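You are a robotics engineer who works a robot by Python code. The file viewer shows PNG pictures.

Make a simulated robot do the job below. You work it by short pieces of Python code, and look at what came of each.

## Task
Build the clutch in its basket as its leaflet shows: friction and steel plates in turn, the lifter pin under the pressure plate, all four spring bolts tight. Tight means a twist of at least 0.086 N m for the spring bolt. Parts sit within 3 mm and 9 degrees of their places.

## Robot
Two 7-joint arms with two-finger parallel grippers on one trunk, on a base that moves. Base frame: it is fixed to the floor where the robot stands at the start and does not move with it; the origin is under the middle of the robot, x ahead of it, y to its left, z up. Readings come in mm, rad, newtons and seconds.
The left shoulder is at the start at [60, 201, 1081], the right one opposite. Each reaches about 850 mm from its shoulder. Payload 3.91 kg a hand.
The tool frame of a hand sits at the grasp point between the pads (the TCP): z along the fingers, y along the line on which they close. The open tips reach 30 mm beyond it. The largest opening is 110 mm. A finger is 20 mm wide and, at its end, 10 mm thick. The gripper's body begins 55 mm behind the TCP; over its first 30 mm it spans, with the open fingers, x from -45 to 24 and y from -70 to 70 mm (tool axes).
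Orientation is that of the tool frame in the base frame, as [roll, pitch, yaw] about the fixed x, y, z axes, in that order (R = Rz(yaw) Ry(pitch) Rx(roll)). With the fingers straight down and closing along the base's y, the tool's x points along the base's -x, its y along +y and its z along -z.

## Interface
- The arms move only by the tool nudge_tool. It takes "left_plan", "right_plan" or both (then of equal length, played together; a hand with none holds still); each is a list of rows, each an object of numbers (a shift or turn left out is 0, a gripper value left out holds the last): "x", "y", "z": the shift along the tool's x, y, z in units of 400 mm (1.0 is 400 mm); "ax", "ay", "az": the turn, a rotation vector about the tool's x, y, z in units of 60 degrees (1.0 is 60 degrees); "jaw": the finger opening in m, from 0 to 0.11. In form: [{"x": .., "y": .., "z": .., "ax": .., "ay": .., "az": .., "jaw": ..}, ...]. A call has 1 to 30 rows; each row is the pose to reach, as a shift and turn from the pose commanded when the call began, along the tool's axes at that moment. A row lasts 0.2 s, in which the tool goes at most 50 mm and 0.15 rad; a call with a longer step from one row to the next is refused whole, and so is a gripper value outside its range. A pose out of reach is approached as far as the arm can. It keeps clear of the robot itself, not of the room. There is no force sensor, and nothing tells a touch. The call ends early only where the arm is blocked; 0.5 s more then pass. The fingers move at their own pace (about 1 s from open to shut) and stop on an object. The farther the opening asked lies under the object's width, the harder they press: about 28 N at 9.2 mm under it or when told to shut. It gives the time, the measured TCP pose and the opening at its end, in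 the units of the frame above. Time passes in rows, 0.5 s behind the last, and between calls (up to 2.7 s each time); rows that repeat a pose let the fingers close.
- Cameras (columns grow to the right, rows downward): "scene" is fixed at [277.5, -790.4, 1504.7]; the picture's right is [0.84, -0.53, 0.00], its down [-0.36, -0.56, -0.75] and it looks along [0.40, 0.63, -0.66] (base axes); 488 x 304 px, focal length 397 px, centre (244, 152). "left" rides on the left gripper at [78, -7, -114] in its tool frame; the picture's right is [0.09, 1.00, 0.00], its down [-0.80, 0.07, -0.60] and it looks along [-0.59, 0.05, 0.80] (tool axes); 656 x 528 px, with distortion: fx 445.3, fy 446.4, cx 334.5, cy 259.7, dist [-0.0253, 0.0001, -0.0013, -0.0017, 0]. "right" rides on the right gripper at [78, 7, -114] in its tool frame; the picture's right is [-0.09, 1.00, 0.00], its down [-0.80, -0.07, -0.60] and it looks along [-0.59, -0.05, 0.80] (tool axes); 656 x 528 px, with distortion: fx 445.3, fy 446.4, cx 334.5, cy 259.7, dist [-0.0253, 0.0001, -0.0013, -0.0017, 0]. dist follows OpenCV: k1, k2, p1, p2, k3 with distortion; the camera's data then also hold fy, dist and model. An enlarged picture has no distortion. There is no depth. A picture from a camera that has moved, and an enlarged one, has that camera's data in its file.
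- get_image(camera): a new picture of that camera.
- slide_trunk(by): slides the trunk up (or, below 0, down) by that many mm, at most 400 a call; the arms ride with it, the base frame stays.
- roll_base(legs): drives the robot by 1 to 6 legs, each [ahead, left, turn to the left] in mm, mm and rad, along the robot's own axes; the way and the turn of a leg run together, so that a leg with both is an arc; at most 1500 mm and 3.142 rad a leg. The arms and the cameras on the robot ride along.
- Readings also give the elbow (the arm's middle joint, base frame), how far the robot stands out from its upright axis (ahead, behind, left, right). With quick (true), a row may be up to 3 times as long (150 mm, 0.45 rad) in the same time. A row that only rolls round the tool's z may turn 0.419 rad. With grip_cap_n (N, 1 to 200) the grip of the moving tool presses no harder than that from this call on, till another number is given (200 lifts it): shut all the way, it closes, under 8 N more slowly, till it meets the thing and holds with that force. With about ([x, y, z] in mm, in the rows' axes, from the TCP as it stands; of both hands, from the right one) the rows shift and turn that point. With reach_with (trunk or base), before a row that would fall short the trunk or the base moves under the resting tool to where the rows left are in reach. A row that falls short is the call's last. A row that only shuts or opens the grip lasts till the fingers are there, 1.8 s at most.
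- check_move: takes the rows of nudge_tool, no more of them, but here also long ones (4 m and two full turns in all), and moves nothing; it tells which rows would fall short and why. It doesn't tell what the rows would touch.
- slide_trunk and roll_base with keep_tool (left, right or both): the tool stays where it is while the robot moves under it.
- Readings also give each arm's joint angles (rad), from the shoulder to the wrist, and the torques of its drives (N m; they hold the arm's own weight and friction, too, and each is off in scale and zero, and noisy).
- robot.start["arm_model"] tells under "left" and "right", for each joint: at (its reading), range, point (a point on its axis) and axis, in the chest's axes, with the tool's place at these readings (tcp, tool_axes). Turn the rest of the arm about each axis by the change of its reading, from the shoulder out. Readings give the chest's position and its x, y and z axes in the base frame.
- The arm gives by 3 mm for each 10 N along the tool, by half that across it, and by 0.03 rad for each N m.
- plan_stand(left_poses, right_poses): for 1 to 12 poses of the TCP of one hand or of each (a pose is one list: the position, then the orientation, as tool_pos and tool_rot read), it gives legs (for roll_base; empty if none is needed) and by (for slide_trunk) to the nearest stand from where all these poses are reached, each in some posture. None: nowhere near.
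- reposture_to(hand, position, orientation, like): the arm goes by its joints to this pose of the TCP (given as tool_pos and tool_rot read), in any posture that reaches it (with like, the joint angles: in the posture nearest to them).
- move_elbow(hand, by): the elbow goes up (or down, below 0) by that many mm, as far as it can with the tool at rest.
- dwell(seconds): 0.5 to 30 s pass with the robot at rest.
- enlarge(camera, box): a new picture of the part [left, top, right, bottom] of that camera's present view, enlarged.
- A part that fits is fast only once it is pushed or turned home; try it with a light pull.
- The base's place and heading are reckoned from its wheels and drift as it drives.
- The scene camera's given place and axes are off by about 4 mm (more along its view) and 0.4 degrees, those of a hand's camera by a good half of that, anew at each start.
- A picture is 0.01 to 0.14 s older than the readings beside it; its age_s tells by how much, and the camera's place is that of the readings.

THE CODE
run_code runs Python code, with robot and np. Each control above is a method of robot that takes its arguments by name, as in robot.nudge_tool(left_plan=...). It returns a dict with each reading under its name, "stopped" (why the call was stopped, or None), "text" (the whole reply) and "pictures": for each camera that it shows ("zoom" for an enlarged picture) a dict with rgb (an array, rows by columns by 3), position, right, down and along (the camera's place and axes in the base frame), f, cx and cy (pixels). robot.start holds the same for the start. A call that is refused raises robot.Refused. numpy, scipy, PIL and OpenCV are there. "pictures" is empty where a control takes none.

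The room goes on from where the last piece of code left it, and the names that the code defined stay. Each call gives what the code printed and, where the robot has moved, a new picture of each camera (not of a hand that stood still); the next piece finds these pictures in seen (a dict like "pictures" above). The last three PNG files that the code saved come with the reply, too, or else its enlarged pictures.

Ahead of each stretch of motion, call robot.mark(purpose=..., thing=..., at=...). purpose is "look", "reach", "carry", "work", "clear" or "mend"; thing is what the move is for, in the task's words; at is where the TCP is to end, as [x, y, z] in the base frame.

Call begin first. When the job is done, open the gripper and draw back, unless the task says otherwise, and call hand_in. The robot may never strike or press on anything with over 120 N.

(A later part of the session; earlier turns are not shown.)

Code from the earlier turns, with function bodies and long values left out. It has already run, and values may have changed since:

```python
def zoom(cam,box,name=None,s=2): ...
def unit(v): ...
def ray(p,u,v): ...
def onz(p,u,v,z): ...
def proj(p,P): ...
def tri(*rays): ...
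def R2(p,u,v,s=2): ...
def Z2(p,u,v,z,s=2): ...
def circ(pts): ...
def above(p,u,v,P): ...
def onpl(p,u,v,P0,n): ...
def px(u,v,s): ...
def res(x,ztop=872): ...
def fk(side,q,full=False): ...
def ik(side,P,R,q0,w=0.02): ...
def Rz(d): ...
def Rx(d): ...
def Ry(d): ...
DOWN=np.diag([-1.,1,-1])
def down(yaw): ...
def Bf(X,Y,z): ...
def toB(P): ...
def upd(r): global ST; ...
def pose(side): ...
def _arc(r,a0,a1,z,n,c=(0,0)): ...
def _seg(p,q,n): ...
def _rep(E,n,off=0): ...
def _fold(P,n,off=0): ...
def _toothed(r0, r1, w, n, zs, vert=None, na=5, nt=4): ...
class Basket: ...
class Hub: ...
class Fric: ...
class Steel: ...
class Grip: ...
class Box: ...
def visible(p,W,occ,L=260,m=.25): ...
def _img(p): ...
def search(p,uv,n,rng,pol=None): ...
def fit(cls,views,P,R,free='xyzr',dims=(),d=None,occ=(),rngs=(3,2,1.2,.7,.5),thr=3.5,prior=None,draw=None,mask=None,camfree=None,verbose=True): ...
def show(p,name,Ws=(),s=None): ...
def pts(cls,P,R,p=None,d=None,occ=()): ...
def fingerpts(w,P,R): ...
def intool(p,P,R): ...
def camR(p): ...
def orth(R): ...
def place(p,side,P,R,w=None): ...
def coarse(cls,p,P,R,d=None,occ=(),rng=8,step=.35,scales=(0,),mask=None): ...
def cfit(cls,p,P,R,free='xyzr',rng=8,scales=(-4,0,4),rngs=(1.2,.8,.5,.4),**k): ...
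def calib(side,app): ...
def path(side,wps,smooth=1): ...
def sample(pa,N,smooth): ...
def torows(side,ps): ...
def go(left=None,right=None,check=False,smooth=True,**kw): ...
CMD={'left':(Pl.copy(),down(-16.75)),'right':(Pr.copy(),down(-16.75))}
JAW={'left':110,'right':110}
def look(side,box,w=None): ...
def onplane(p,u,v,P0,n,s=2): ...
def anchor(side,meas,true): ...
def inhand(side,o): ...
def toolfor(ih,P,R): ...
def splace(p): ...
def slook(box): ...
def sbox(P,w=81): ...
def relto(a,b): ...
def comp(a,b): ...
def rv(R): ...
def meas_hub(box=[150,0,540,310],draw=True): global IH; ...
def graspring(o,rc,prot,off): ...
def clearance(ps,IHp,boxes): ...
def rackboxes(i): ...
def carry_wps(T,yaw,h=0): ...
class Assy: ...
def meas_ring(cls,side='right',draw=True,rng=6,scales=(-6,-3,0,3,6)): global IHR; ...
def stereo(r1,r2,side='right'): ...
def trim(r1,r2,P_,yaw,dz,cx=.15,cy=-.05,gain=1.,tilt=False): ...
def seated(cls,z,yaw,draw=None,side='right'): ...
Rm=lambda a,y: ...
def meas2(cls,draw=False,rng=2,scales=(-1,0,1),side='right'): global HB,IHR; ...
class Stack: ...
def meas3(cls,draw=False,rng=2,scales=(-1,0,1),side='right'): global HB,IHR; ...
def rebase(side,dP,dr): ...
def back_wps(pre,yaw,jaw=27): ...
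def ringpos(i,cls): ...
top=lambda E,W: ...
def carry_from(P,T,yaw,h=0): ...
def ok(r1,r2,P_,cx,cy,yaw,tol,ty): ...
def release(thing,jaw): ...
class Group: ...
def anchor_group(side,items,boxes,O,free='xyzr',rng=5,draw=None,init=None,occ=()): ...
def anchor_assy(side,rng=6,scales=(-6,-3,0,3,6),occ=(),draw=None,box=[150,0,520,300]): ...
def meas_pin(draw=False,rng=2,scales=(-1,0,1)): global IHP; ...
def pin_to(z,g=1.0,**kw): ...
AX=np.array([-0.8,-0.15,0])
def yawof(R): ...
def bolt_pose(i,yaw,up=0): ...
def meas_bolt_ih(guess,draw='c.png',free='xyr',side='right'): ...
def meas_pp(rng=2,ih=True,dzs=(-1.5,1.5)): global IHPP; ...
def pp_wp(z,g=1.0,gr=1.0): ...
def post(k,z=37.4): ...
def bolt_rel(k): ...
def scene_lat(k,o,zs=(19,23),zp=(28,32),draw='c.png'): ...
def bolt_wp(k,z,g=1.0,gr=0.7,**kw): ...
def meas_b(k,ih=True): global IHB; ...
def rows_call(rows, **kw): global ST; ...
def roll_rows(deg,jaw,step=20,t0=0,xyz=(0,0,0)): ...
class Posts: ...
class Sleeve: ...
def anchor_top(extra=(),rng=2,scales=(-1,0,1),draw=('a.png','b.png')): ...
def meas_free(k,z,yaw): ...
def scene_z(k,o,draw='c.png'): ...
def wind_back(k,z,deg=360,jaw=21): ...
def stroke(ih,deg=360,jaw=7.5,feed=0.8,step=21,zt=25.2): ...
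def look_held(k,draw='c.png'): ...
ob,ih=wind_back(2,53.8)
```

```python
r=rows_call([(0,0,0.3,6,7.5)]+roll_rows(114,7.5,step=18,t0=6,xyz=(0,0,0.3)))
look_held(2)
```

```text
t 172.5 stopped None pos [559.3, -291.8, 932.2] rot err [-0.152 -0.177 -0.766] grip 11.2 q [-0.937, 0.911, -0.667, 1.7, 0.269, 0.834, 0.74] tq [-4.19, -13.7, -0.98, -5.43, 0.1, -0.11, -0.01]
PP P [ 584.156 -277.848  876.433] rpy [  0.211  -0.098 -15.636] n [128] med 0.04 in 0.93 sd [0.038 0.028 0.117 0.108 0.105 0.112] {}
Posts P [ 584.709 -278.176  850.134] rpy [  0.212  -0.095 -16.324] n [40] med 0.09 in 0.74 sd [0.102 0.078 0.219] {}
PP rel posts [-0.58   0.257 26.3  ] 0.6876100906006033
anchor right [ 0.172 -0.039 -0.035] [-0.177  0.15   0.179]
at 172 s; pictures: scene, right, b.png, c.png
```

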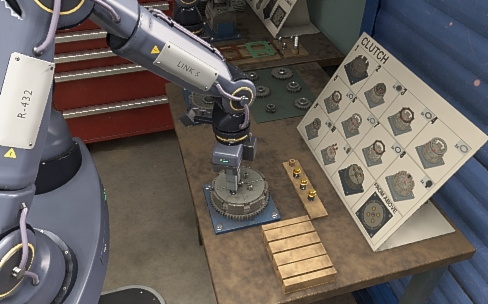

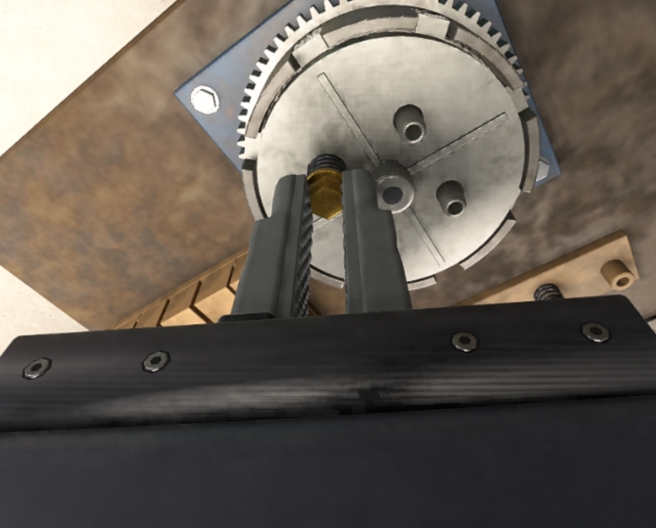

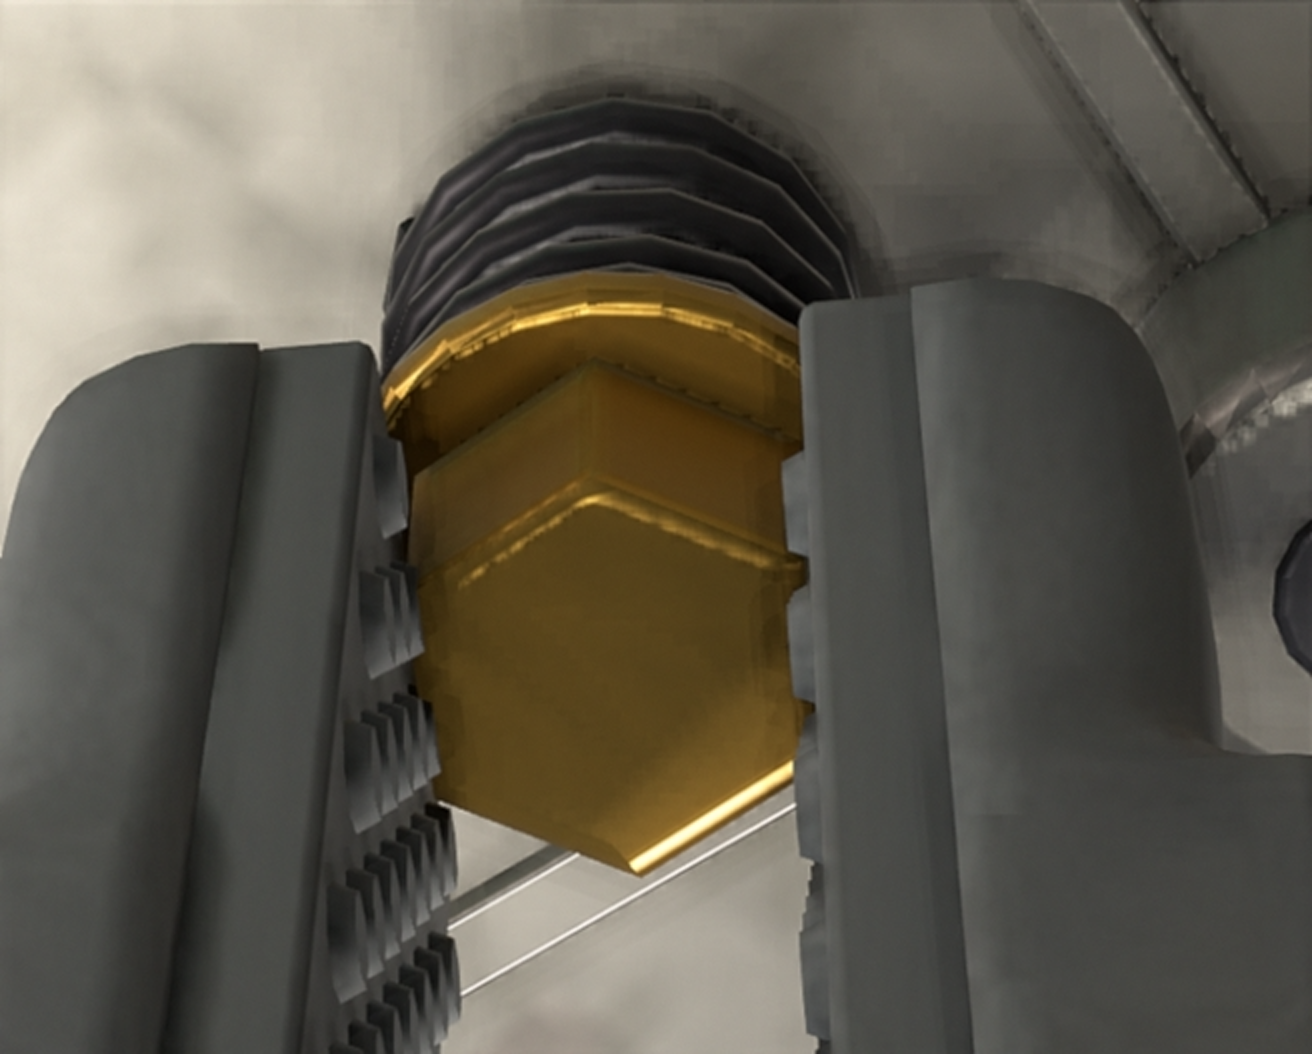

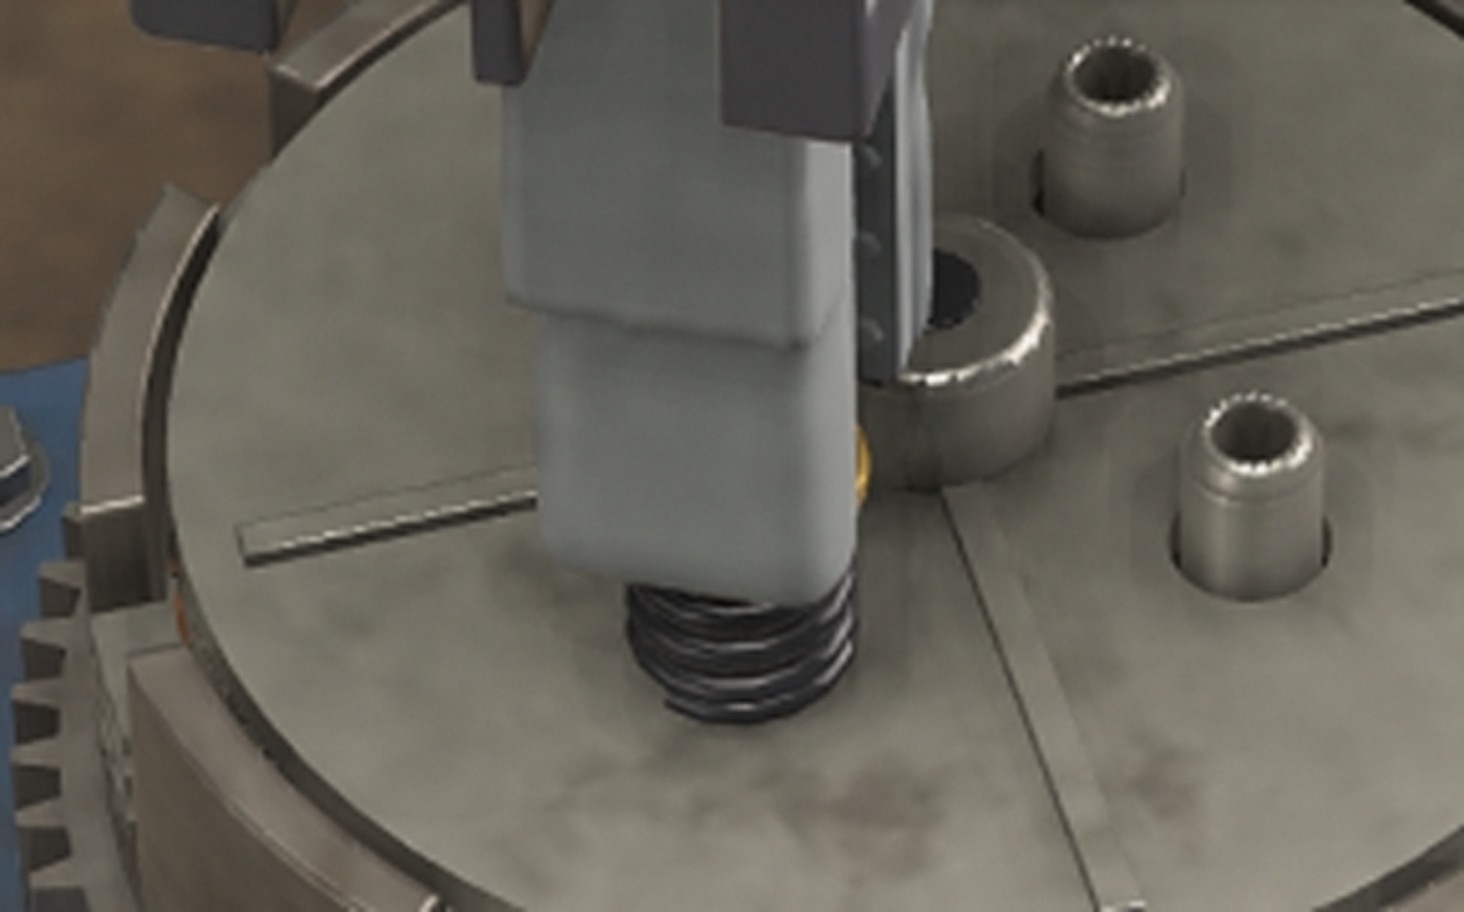

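```python
r=rows_call([(0,0,0.3,6,7.5)]+roll_rows(114,7.5,step=18,t0=6,xyz=(0,0,0.3)))
look_held(2)
```

```text
t 174.7 stopped None pos [559.4, -290.0, 933.6] rot err [-0.109 -0.397 -0.807] grip 11.2 q [-1.183, 1.173, -1.117, 1.705, 0.805, 1.018, 2.44] tq [-2.96, -12.76, -3.55, -3.76, -0.16, 0.07, 0.08]
PP P [ 584.885 -279.309  876.151] rpy [  0.084   0.183 -16.4  ] n [107] med 0.04 in 0.98 sd [0.043 0.032 0.091 0.107 0.112 0.102] {}
Posts P [ 584.777 -278.751  849.851] rpy [  0.083   0.184 -16.731] n [59] med 0.07 in 0.88 sd [0.042 0.049 0.102] {}
PP rel posts [ 0.179 -0.465 26.301] 0.3311897837146377
anchor right [-0.228  0.321  0.119] [-0.132 -0.153  0.587]
at 175 s; pictures: scene, right, b.png, c.png
```

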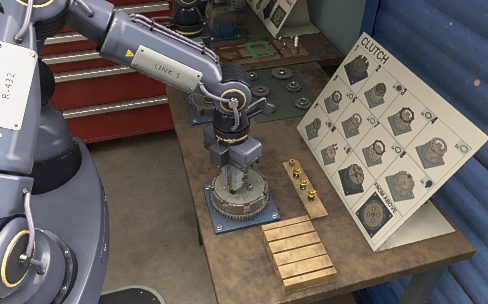

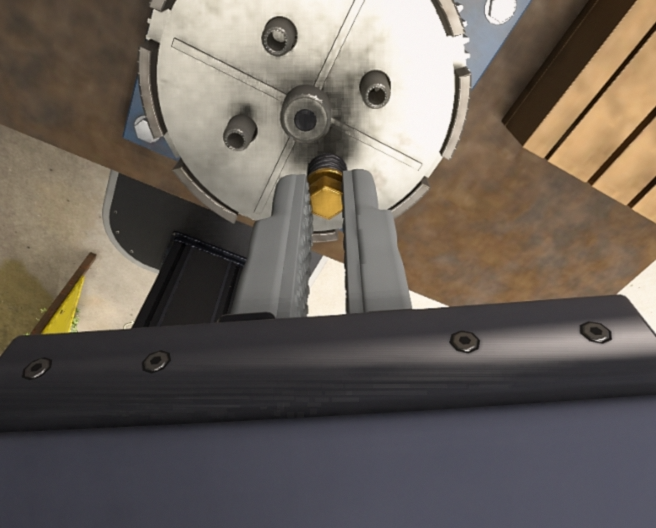

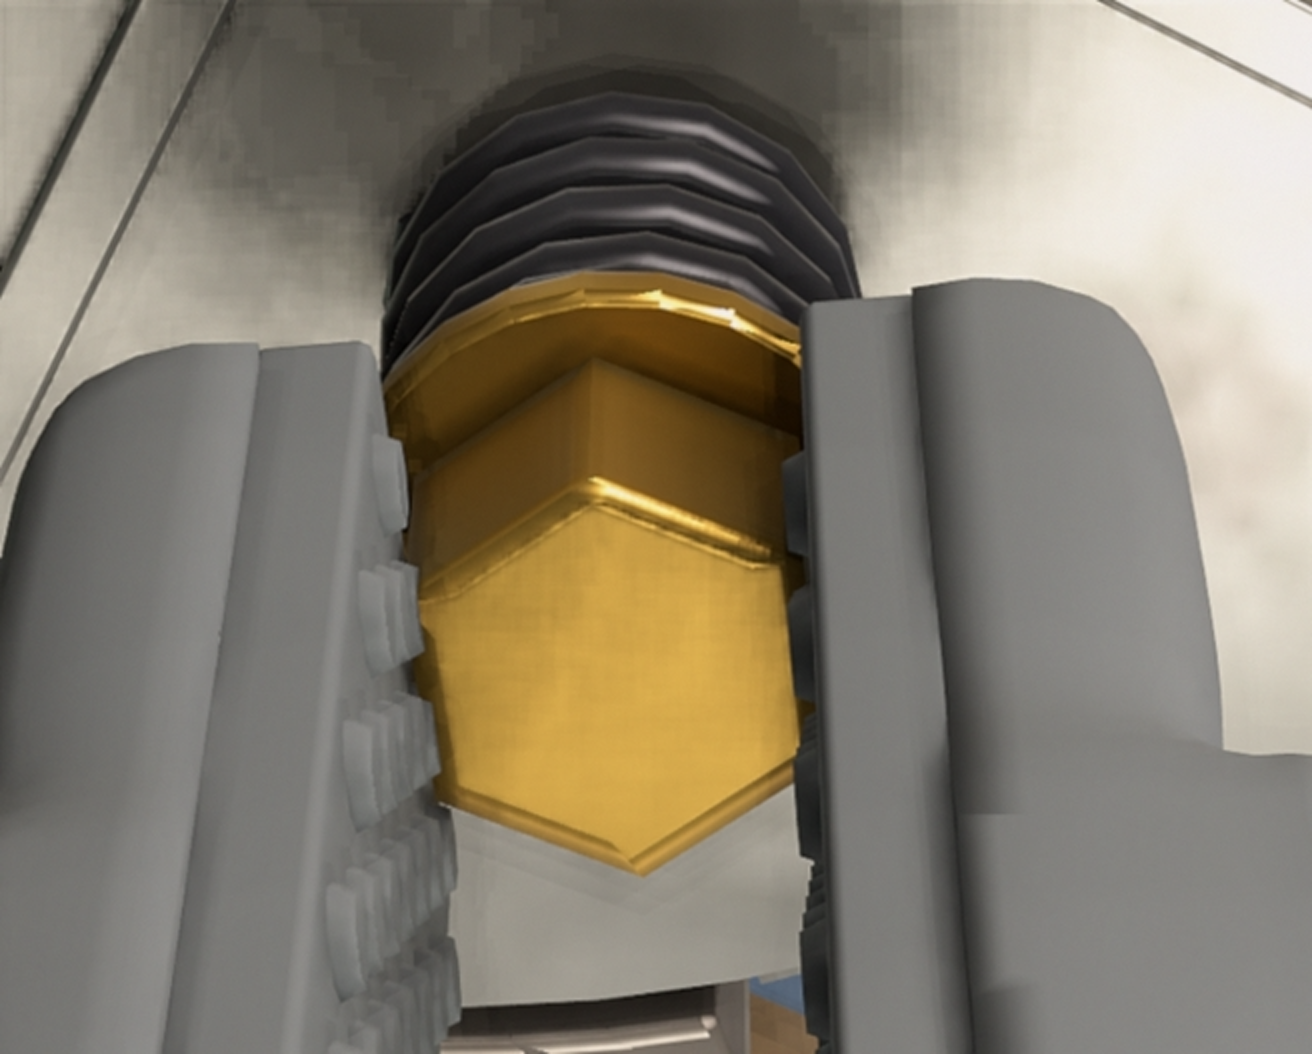

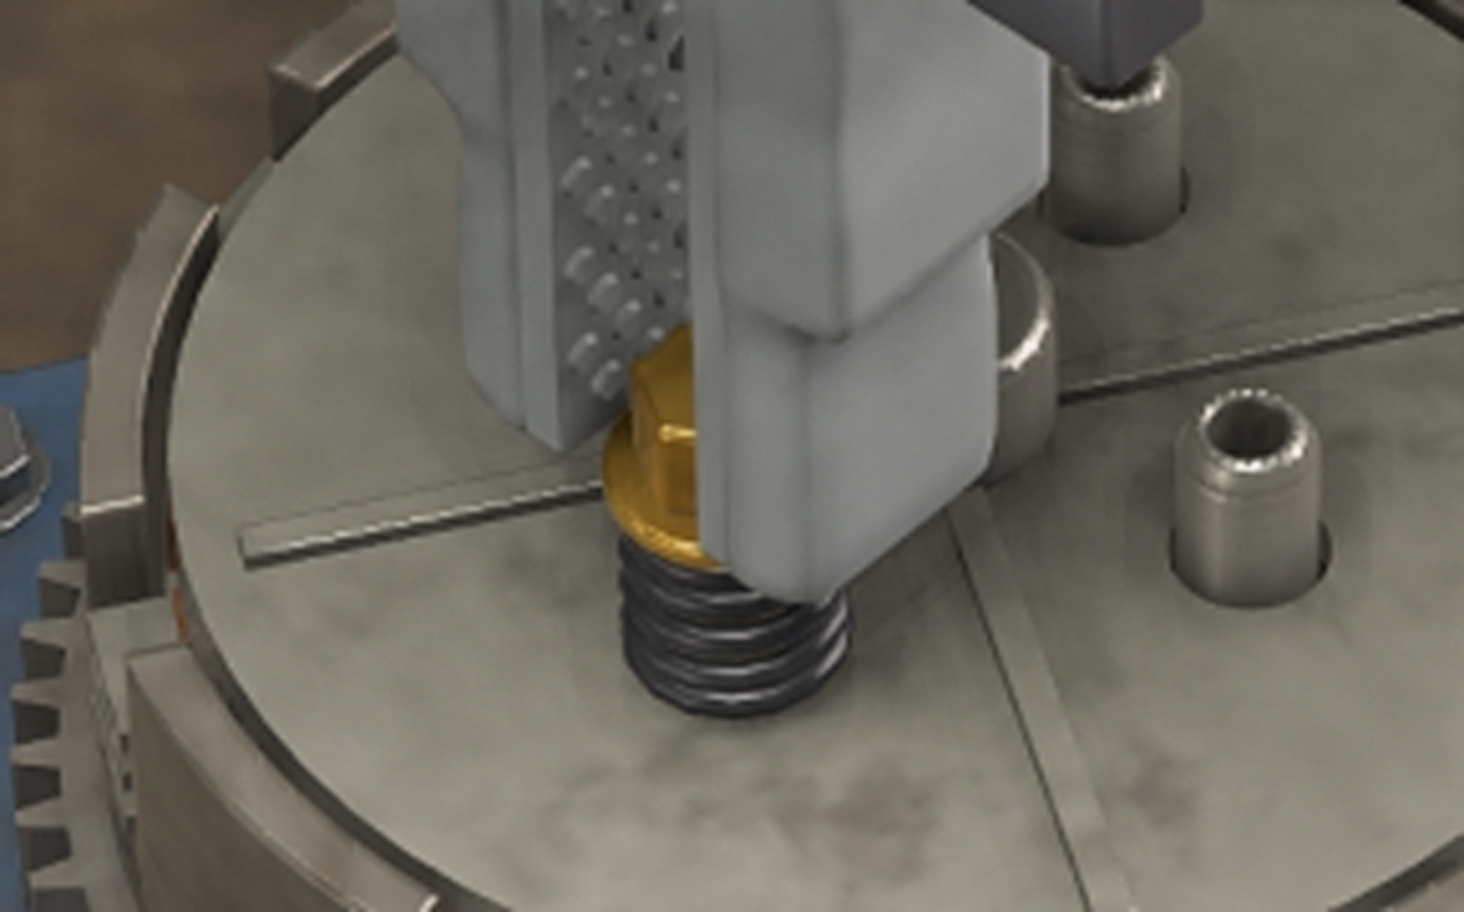

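```python
ob,ih=wind_back(2,52.8,deg=240)
```

```text
t 177.9 stopped None pos [559.5, -291.7, 932.0] rot err [-0.175 -0.222 -1.141] grip 21.4 q [-0.579, 0.798, -0.14, 1.7, -0.291, 0.834, -0.92] tq [-4.81, -13.83, 1.58, -4.86, 0.04, 0.07, 0.06]
PP P [ 583.573 -278.047  876.808] rpy [  0.202  -0.127 -16.166] n [102] med 0.04 in 0.90 sd [0.044 0.046 0.141 0.155 0.13  0.141] {}
Posts P [ 584.224 -277.139  850.508] rpy [  0.203  -0.126 -16.515] n [40] med 0.09 in 0.83 sd [0.063 0.065 0.125] {}
PP rel posts [-0.309 -0.963 26.304] 0.3495729225654762
anchor right [ 0.749 -1.176 -0.398] [-0.16   0.178  0.371]
Bolt P [ 561.579 -290.642  903.042] rpy [ 0.     0.    47.331] n [85] med 0.08 in 0.91 sd [0.034 0.053 0.662] {}
bolt top z 53.45 off post [-0.291  0.109] yaw 47.3 in hand [-1.894  1.038 25.821] -29.706511978834843
Bolt P [ 561.689 -291.044  903.259] rpy [ 0.     0.    48.456] n [65] med 0.09 in 0.90 sd [0.064 0.064 0.991] {}
scene: top z 53.12 lateral [-0.062  0.036] yaw 48.5
at 178 s; pictures: scene, right, a.png, b.png, c.png
```

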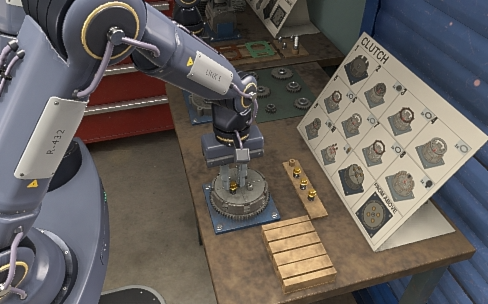

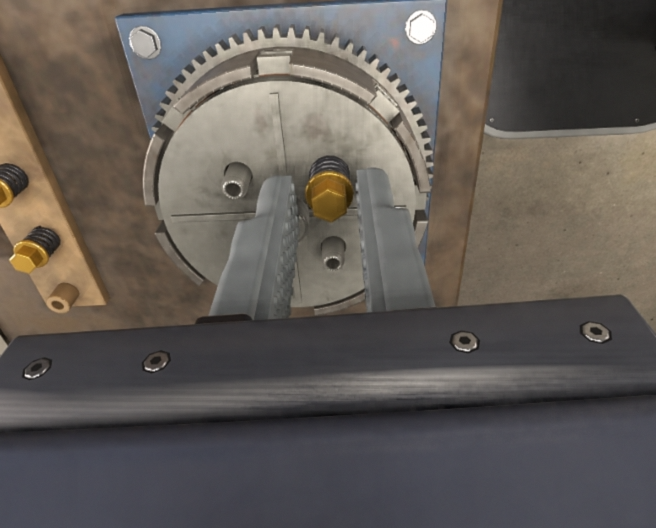

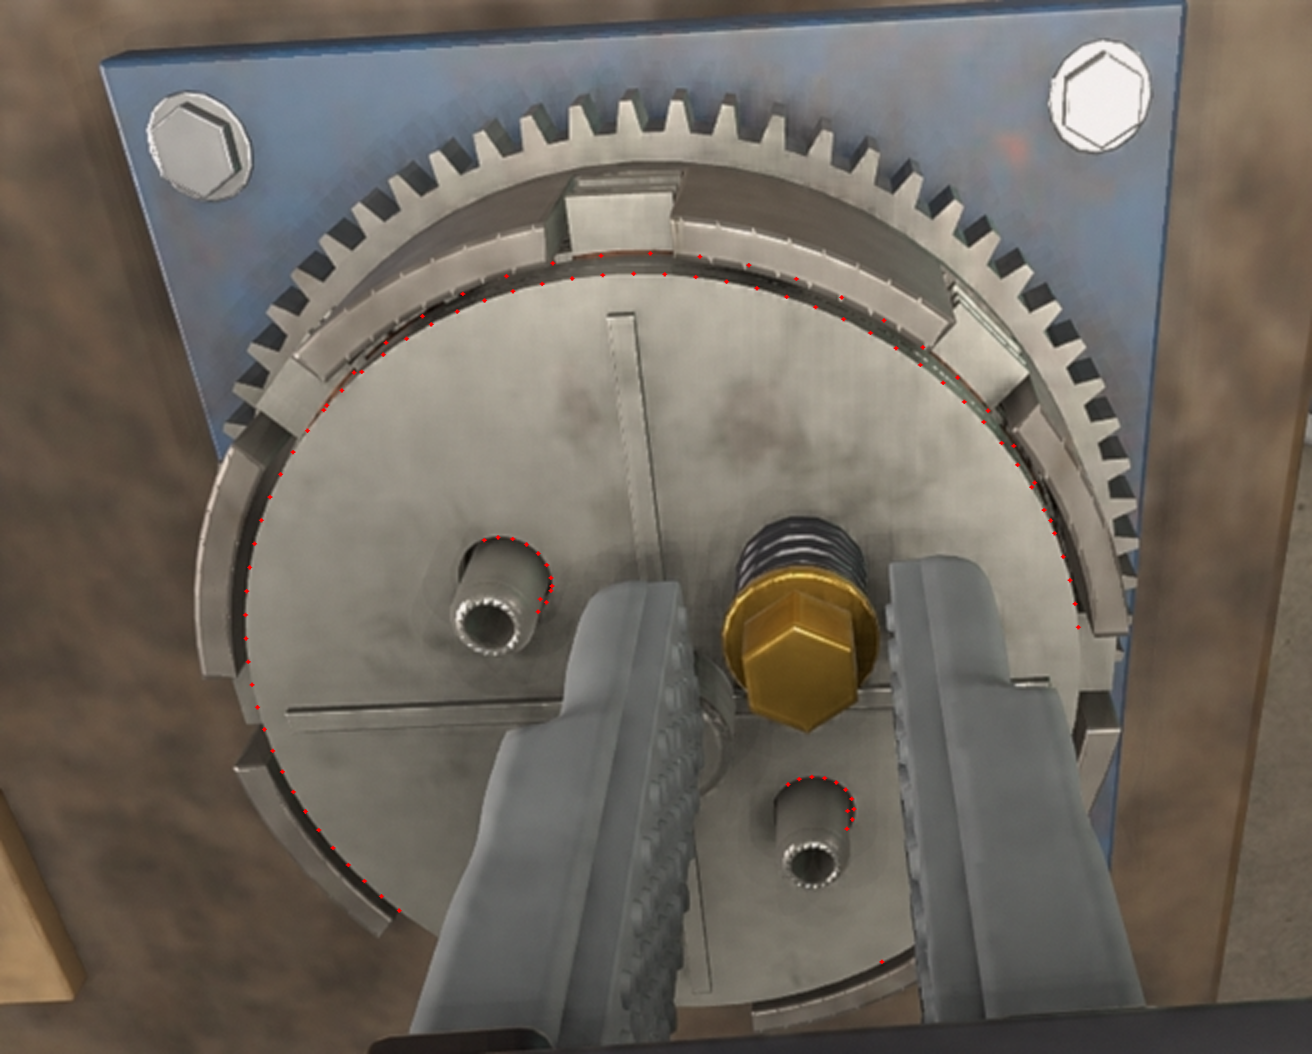

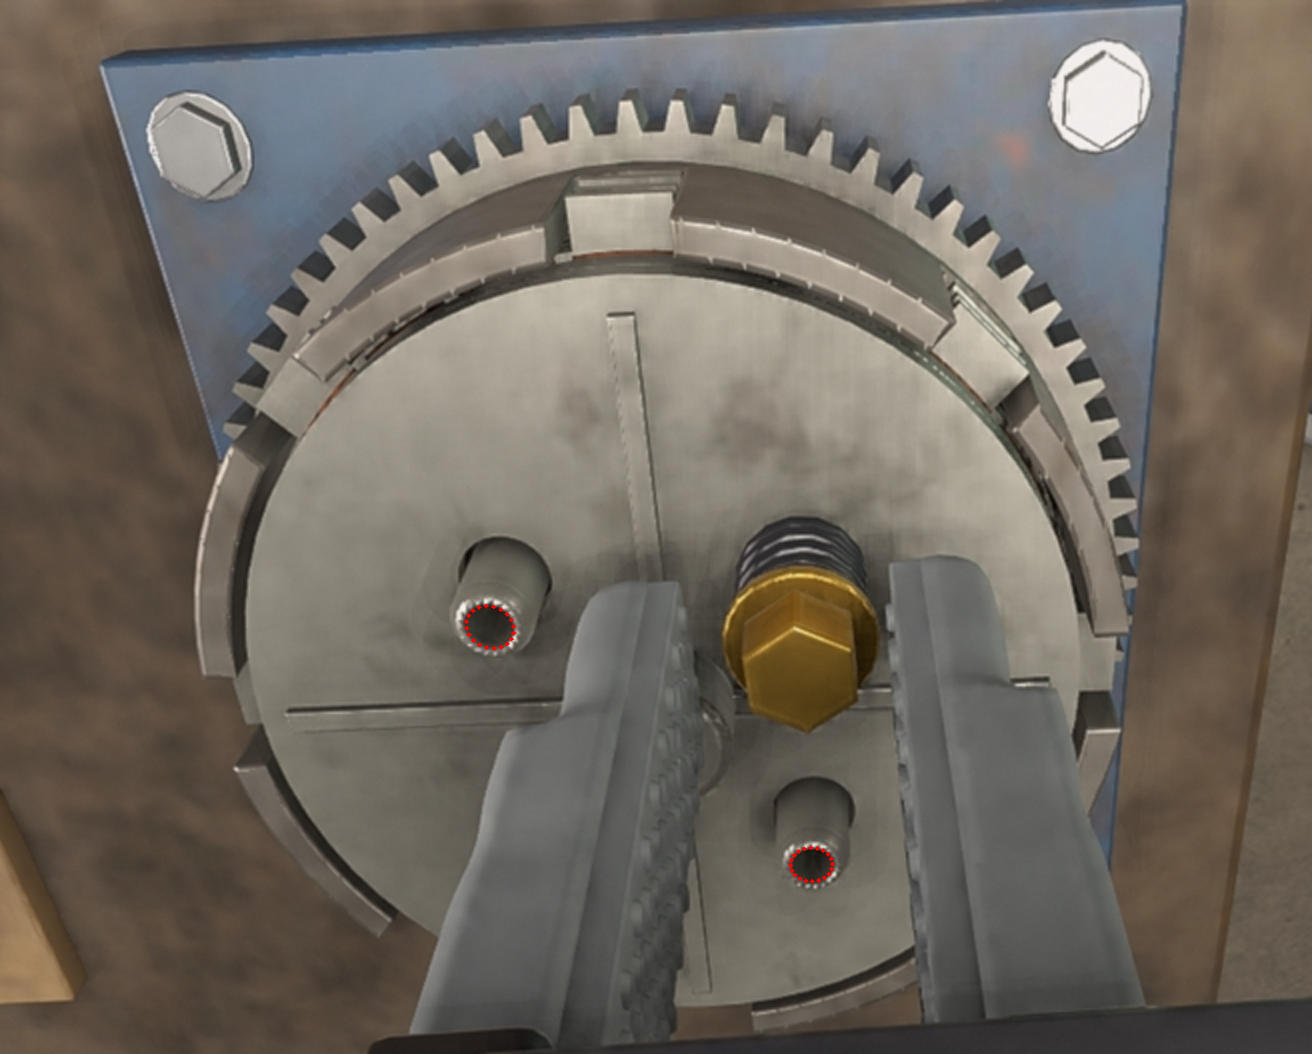

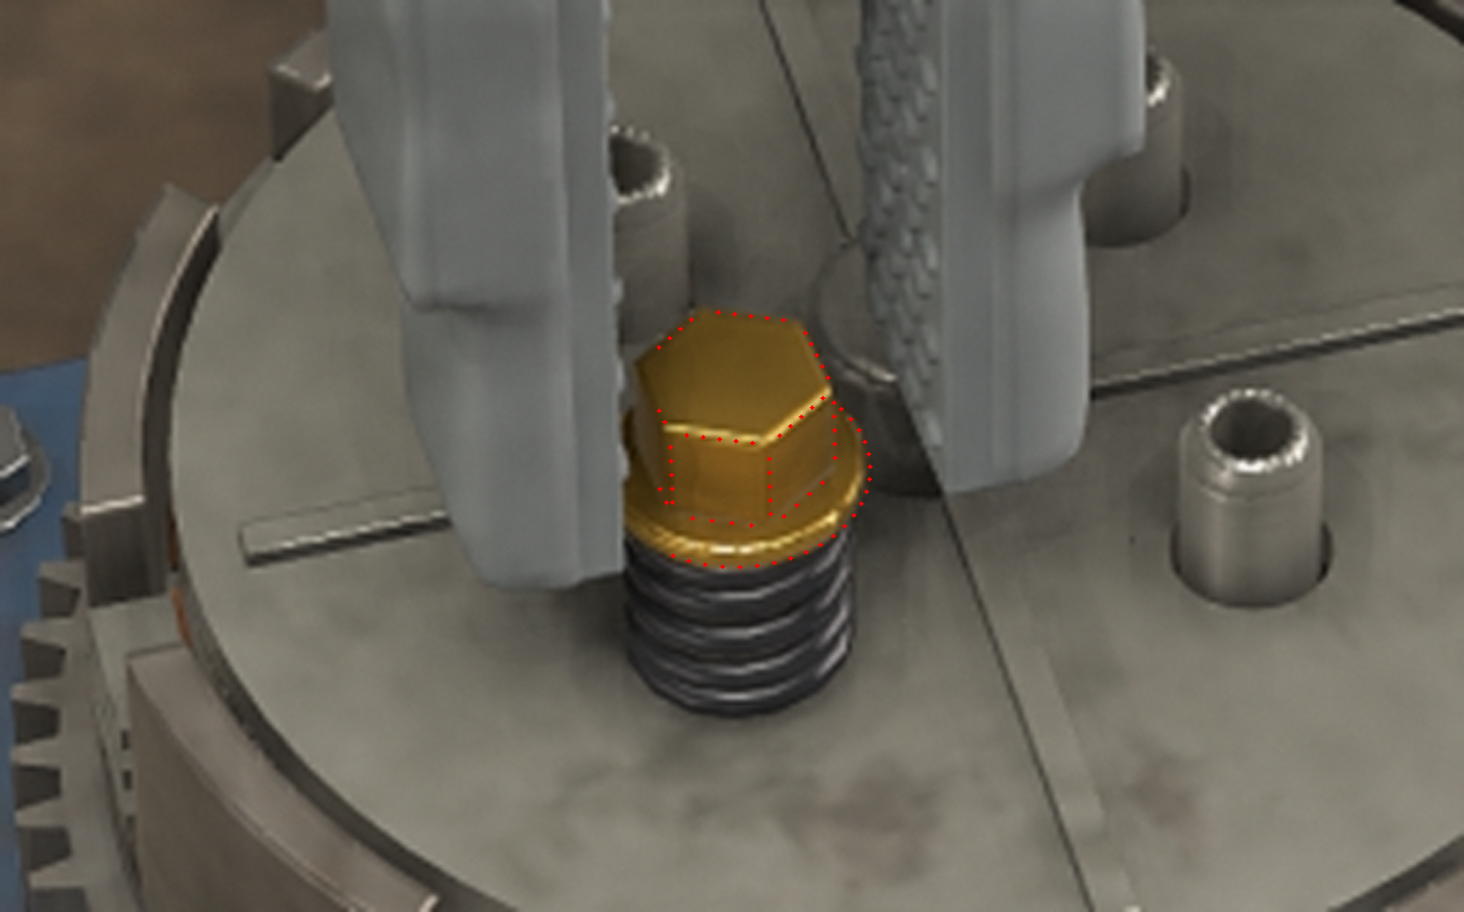

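```python
r=stroke(ih,deg=80,feed=0.0,step=14)
look_held(2)
```

```text
trim [-0.547  0.594  0.   ] 0
t 180.8 stopped None pos [561.1, -290.5, 932.3] rot err [ 0.233 -0.319 -1.68 ] grip 12.7 q [-0.826, 0.855, -0.49, 1.7, 0.07, 0.812, 0.197] tq [-4.94, -14.44, -0.43, -4.66, 0.02, 0.01, 0.13]
PP P [ 583.756 -279.331  876.25 ] rpy [ -0.185   0.56  -15.376] n [99] med 0.03 in 0.96 sd [0.046 0.031 0.133 0.135 0.144 0.163] {}
Posts P [ 584.31  -278.809  849.951] rpy [ -0.189   0.559 -15.749] n [35] med 0.09 in 0.80 sd [0.092 0.063 0.146] {}
PP rel posts [-0.648 -0.74  26.291] 0.37290050631969435
anchor right [-0.576  0.541 -0.197] [ 0.028 -0.589 -0.396]
at 181 s; pictures: scene, right, b.png, c.png
```

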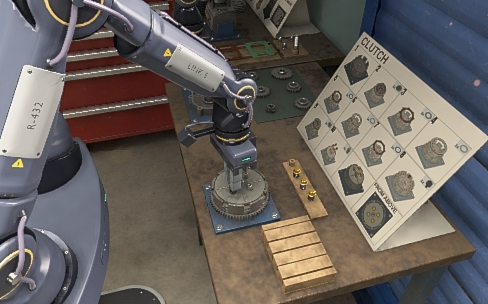

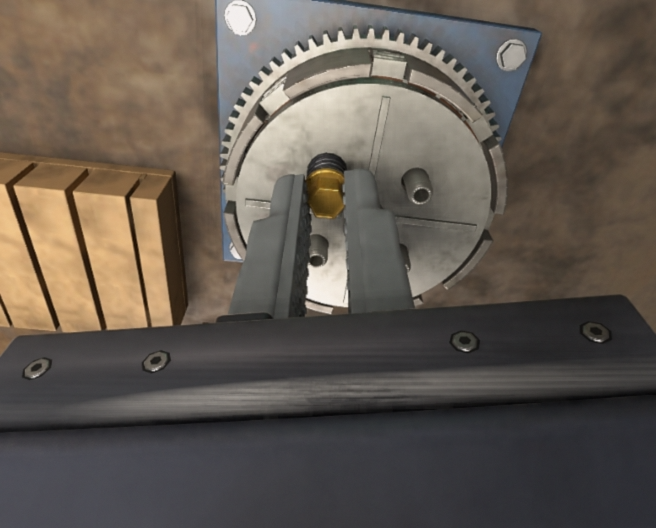

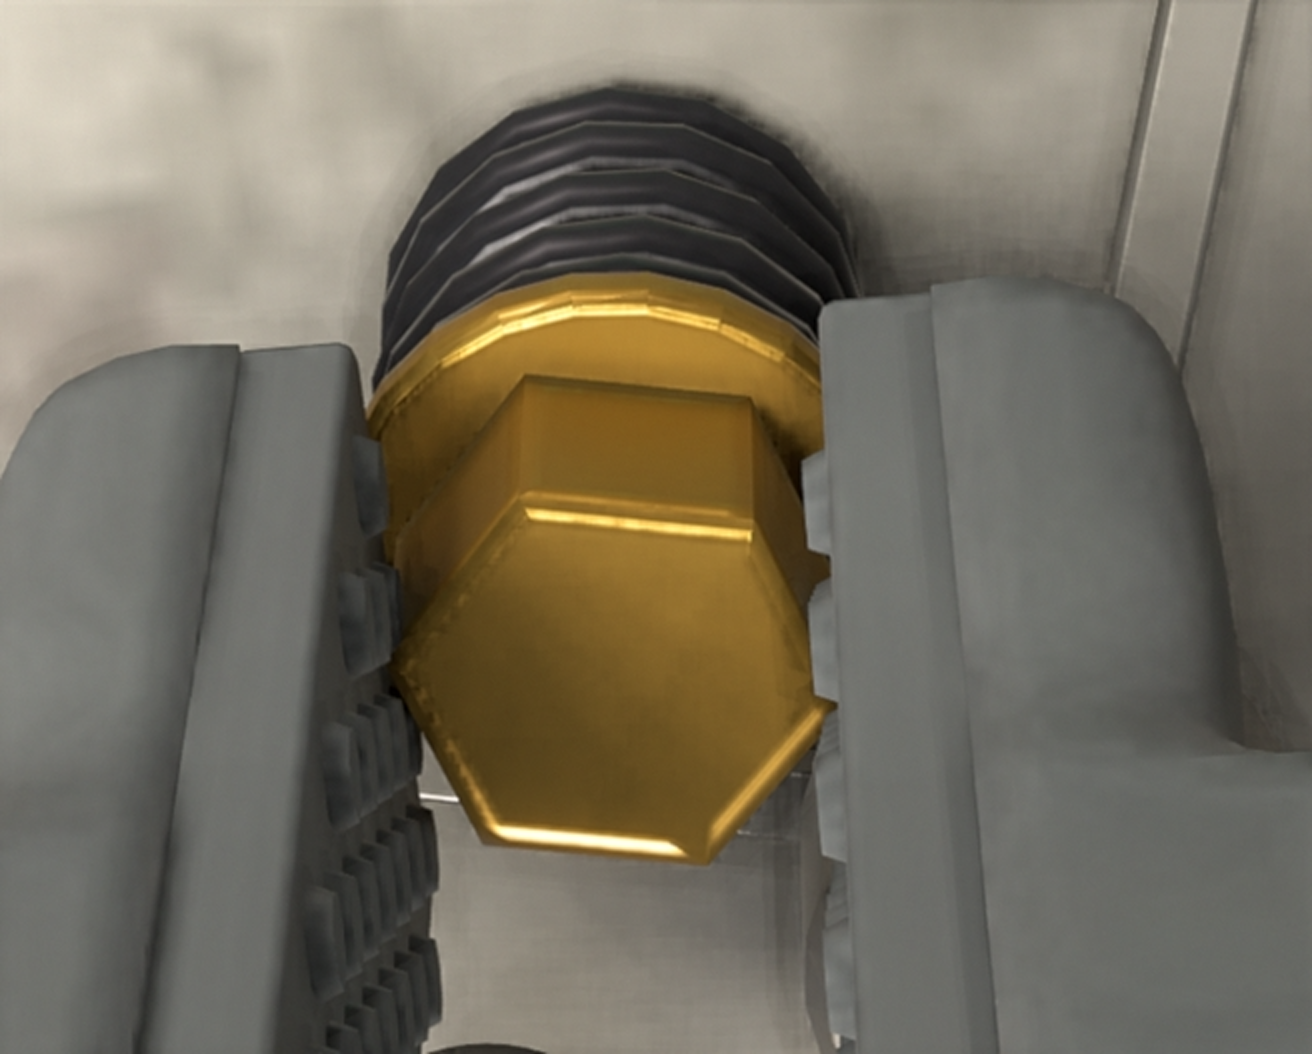

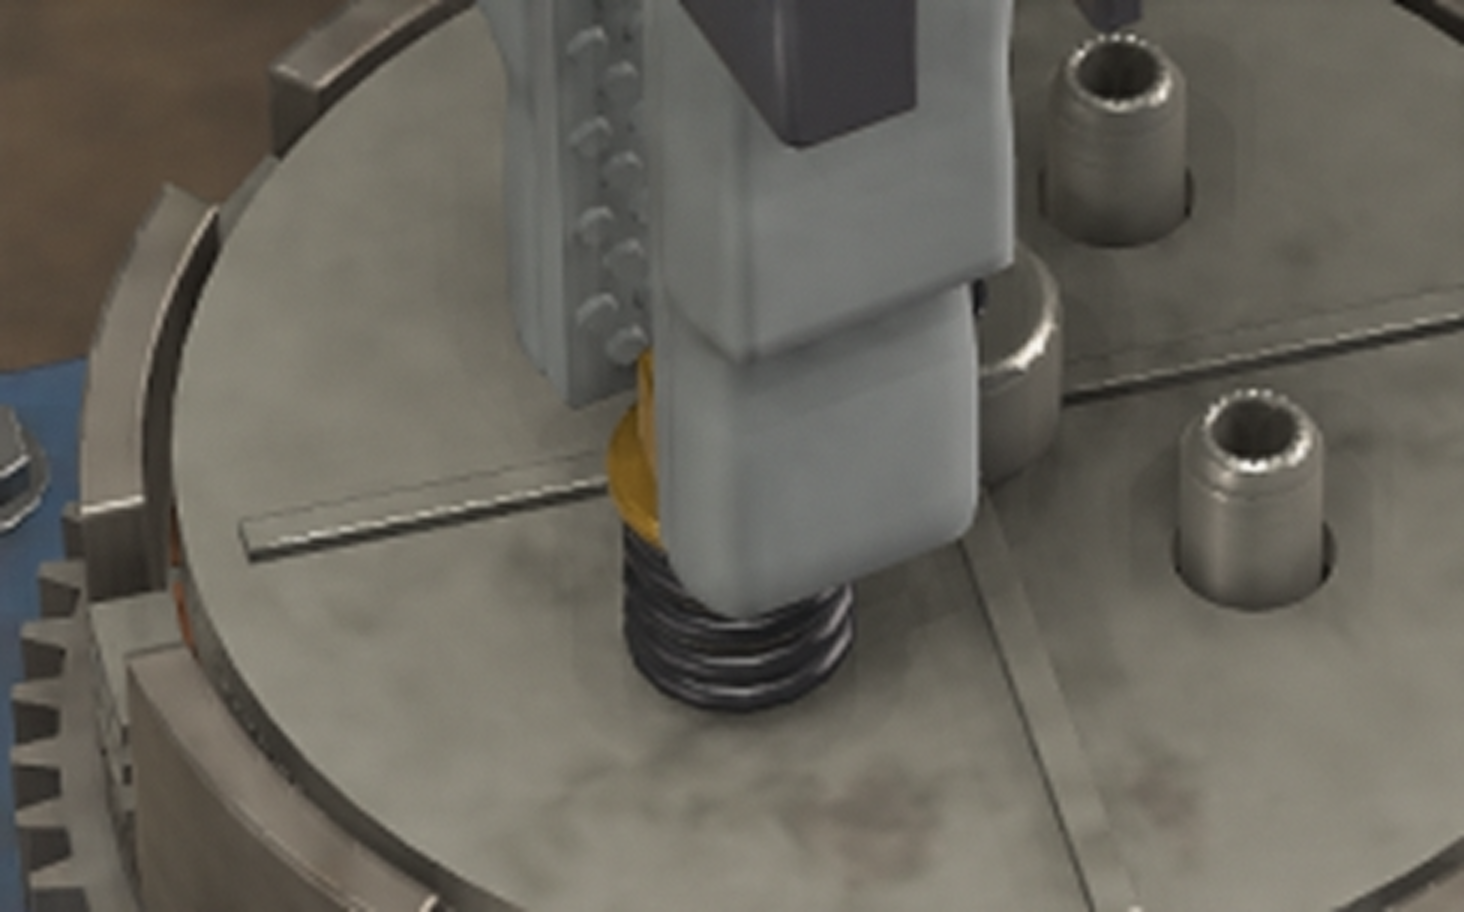

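```python
def tq(n=12):
    T=[]
    for i in range(n):
        r=robot.get_image(camera='scene')
        if 'right_joint torques' not in r: print(r.keys());return
        T.append(r['right_joint torques'])
    T=np.array(T);print('t',r['time_s'],'tq7',T[:,6],'mean %.3f'%T[:,6].mean(),'grip',r['right_grip_width']);return T
T=tq()
P,R=CMD['right'];p=look('right',[280,145,380,235])
for a in (0,):
    g=(post(2,52.9),Rz(47.3+a));o=cfit(Bolt,p,g[0],g[1],'xyr',rng=1.5,scales=(0,),rngs=(1,.8,.5,.4,.3),draw=['a.png'])
print(yawof(R@DOWN.T),rv(DOWN.T@inhand('right',o)[1]))
```

```text
dict_keys(['stopped', 'text', 'taken', 'pictures'])
Bolt P [ 561.439 -290.917  902.63 ] rpy [ 0.     0.    43.672] n [49] med 0.05 in 1.00 sd [0.039 0.064 0.826] {}
-3.3924485502389876 [ 0.172 -0.013 47.065]
at 181 s; pictures: a.png
```

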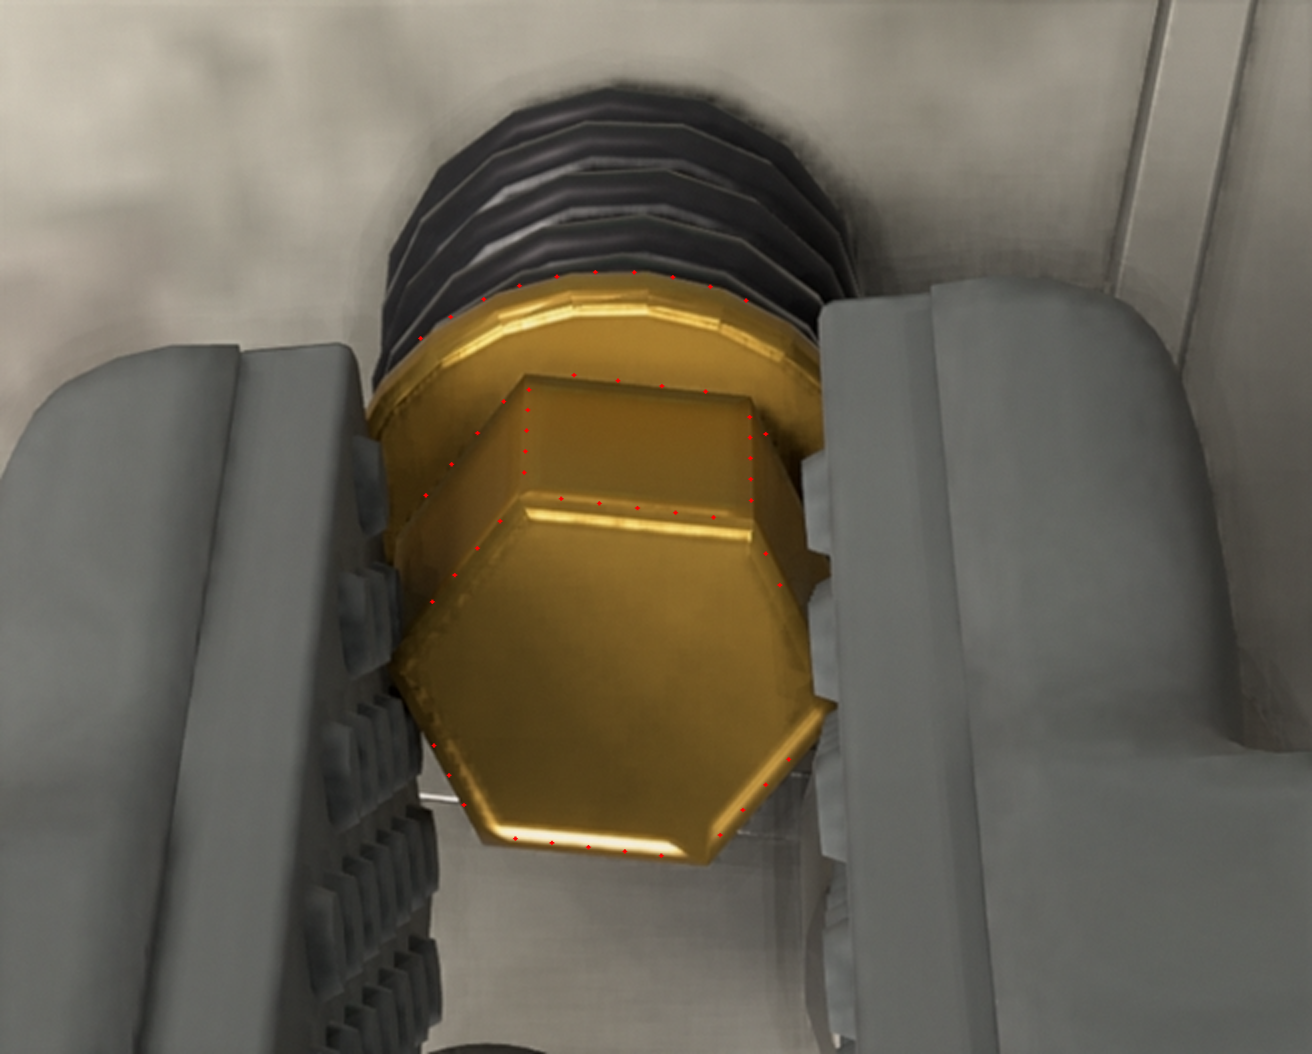

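```python
r=rows_call([(0,0,0,0,1),(0,0,0,3,1),(0,0,0,6,1),(0,0,0,8,1)])
def held_yaw(k,yaw,z=52.9,draw='a.png'):
    P,R=CMD['right'];anchor_top([(post(k,z),Rz(yaw))],draw=(None,None))
    p=look('right',[280,145,380,235])
    o=cfit(Bolt,p,post(k,z),Rz(yaw),'xyr',rng=1.5,scales=(0,),rngs=(1,.8,.5,.4,.3),draw=[draw])
    print('tool yaw %.1f bolt yaw %.1f lag %.1f'%(yawof(CMD['right'][1]@DOWN.T),yawof(o[1]),(rv(DOWN.T@inhand('right',o)[1])[2]+30+10)%60-10));return o
o=held_yaw(2,40)
```

```text
t 182.0 stopped None pos [561.1, -290.4, 932.3] rot err [-0.028  0.143 -1.304] grip 12.2 q [-0.85, 0.866, -0.525, 1.702, 0.105, 0.815, 0.309] tq [-4.86, -13.47, -0.45, -4.82, 0.36, 0.27, 0.21]
PP P [ 583.936 -279.012  876.274] rpy [  0.071  -0.01  -16.223] n [111] med 0.05 in 0.96 sd [0.052 0.03  0.135 0.14  0.136 0.12 ] {}
Posts P [ 584.787 -278.482  849.974] rpy [  0.071  -0.01  -16.509] n [47] med 0.11 in 0.79 sd [0.087 0.058 0.145] {}
PP rel posts [-0.661 -0.717 26.301] 0.28600429548033995
anchor right [-0.035  0.031  0.052] [-0.065  0.029  0.365]
Bolt P [ 561.465 -290.888  902.63 ] rpy [ 0.     0.    36.162] n [47] med 0.04 in 0.96 sd [0.041 0.063 0.784] {}
tool yaw -11.0 bolt yaw 36.2 lag 17.2
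at 182 s; pictures: scene, right, a.png
```

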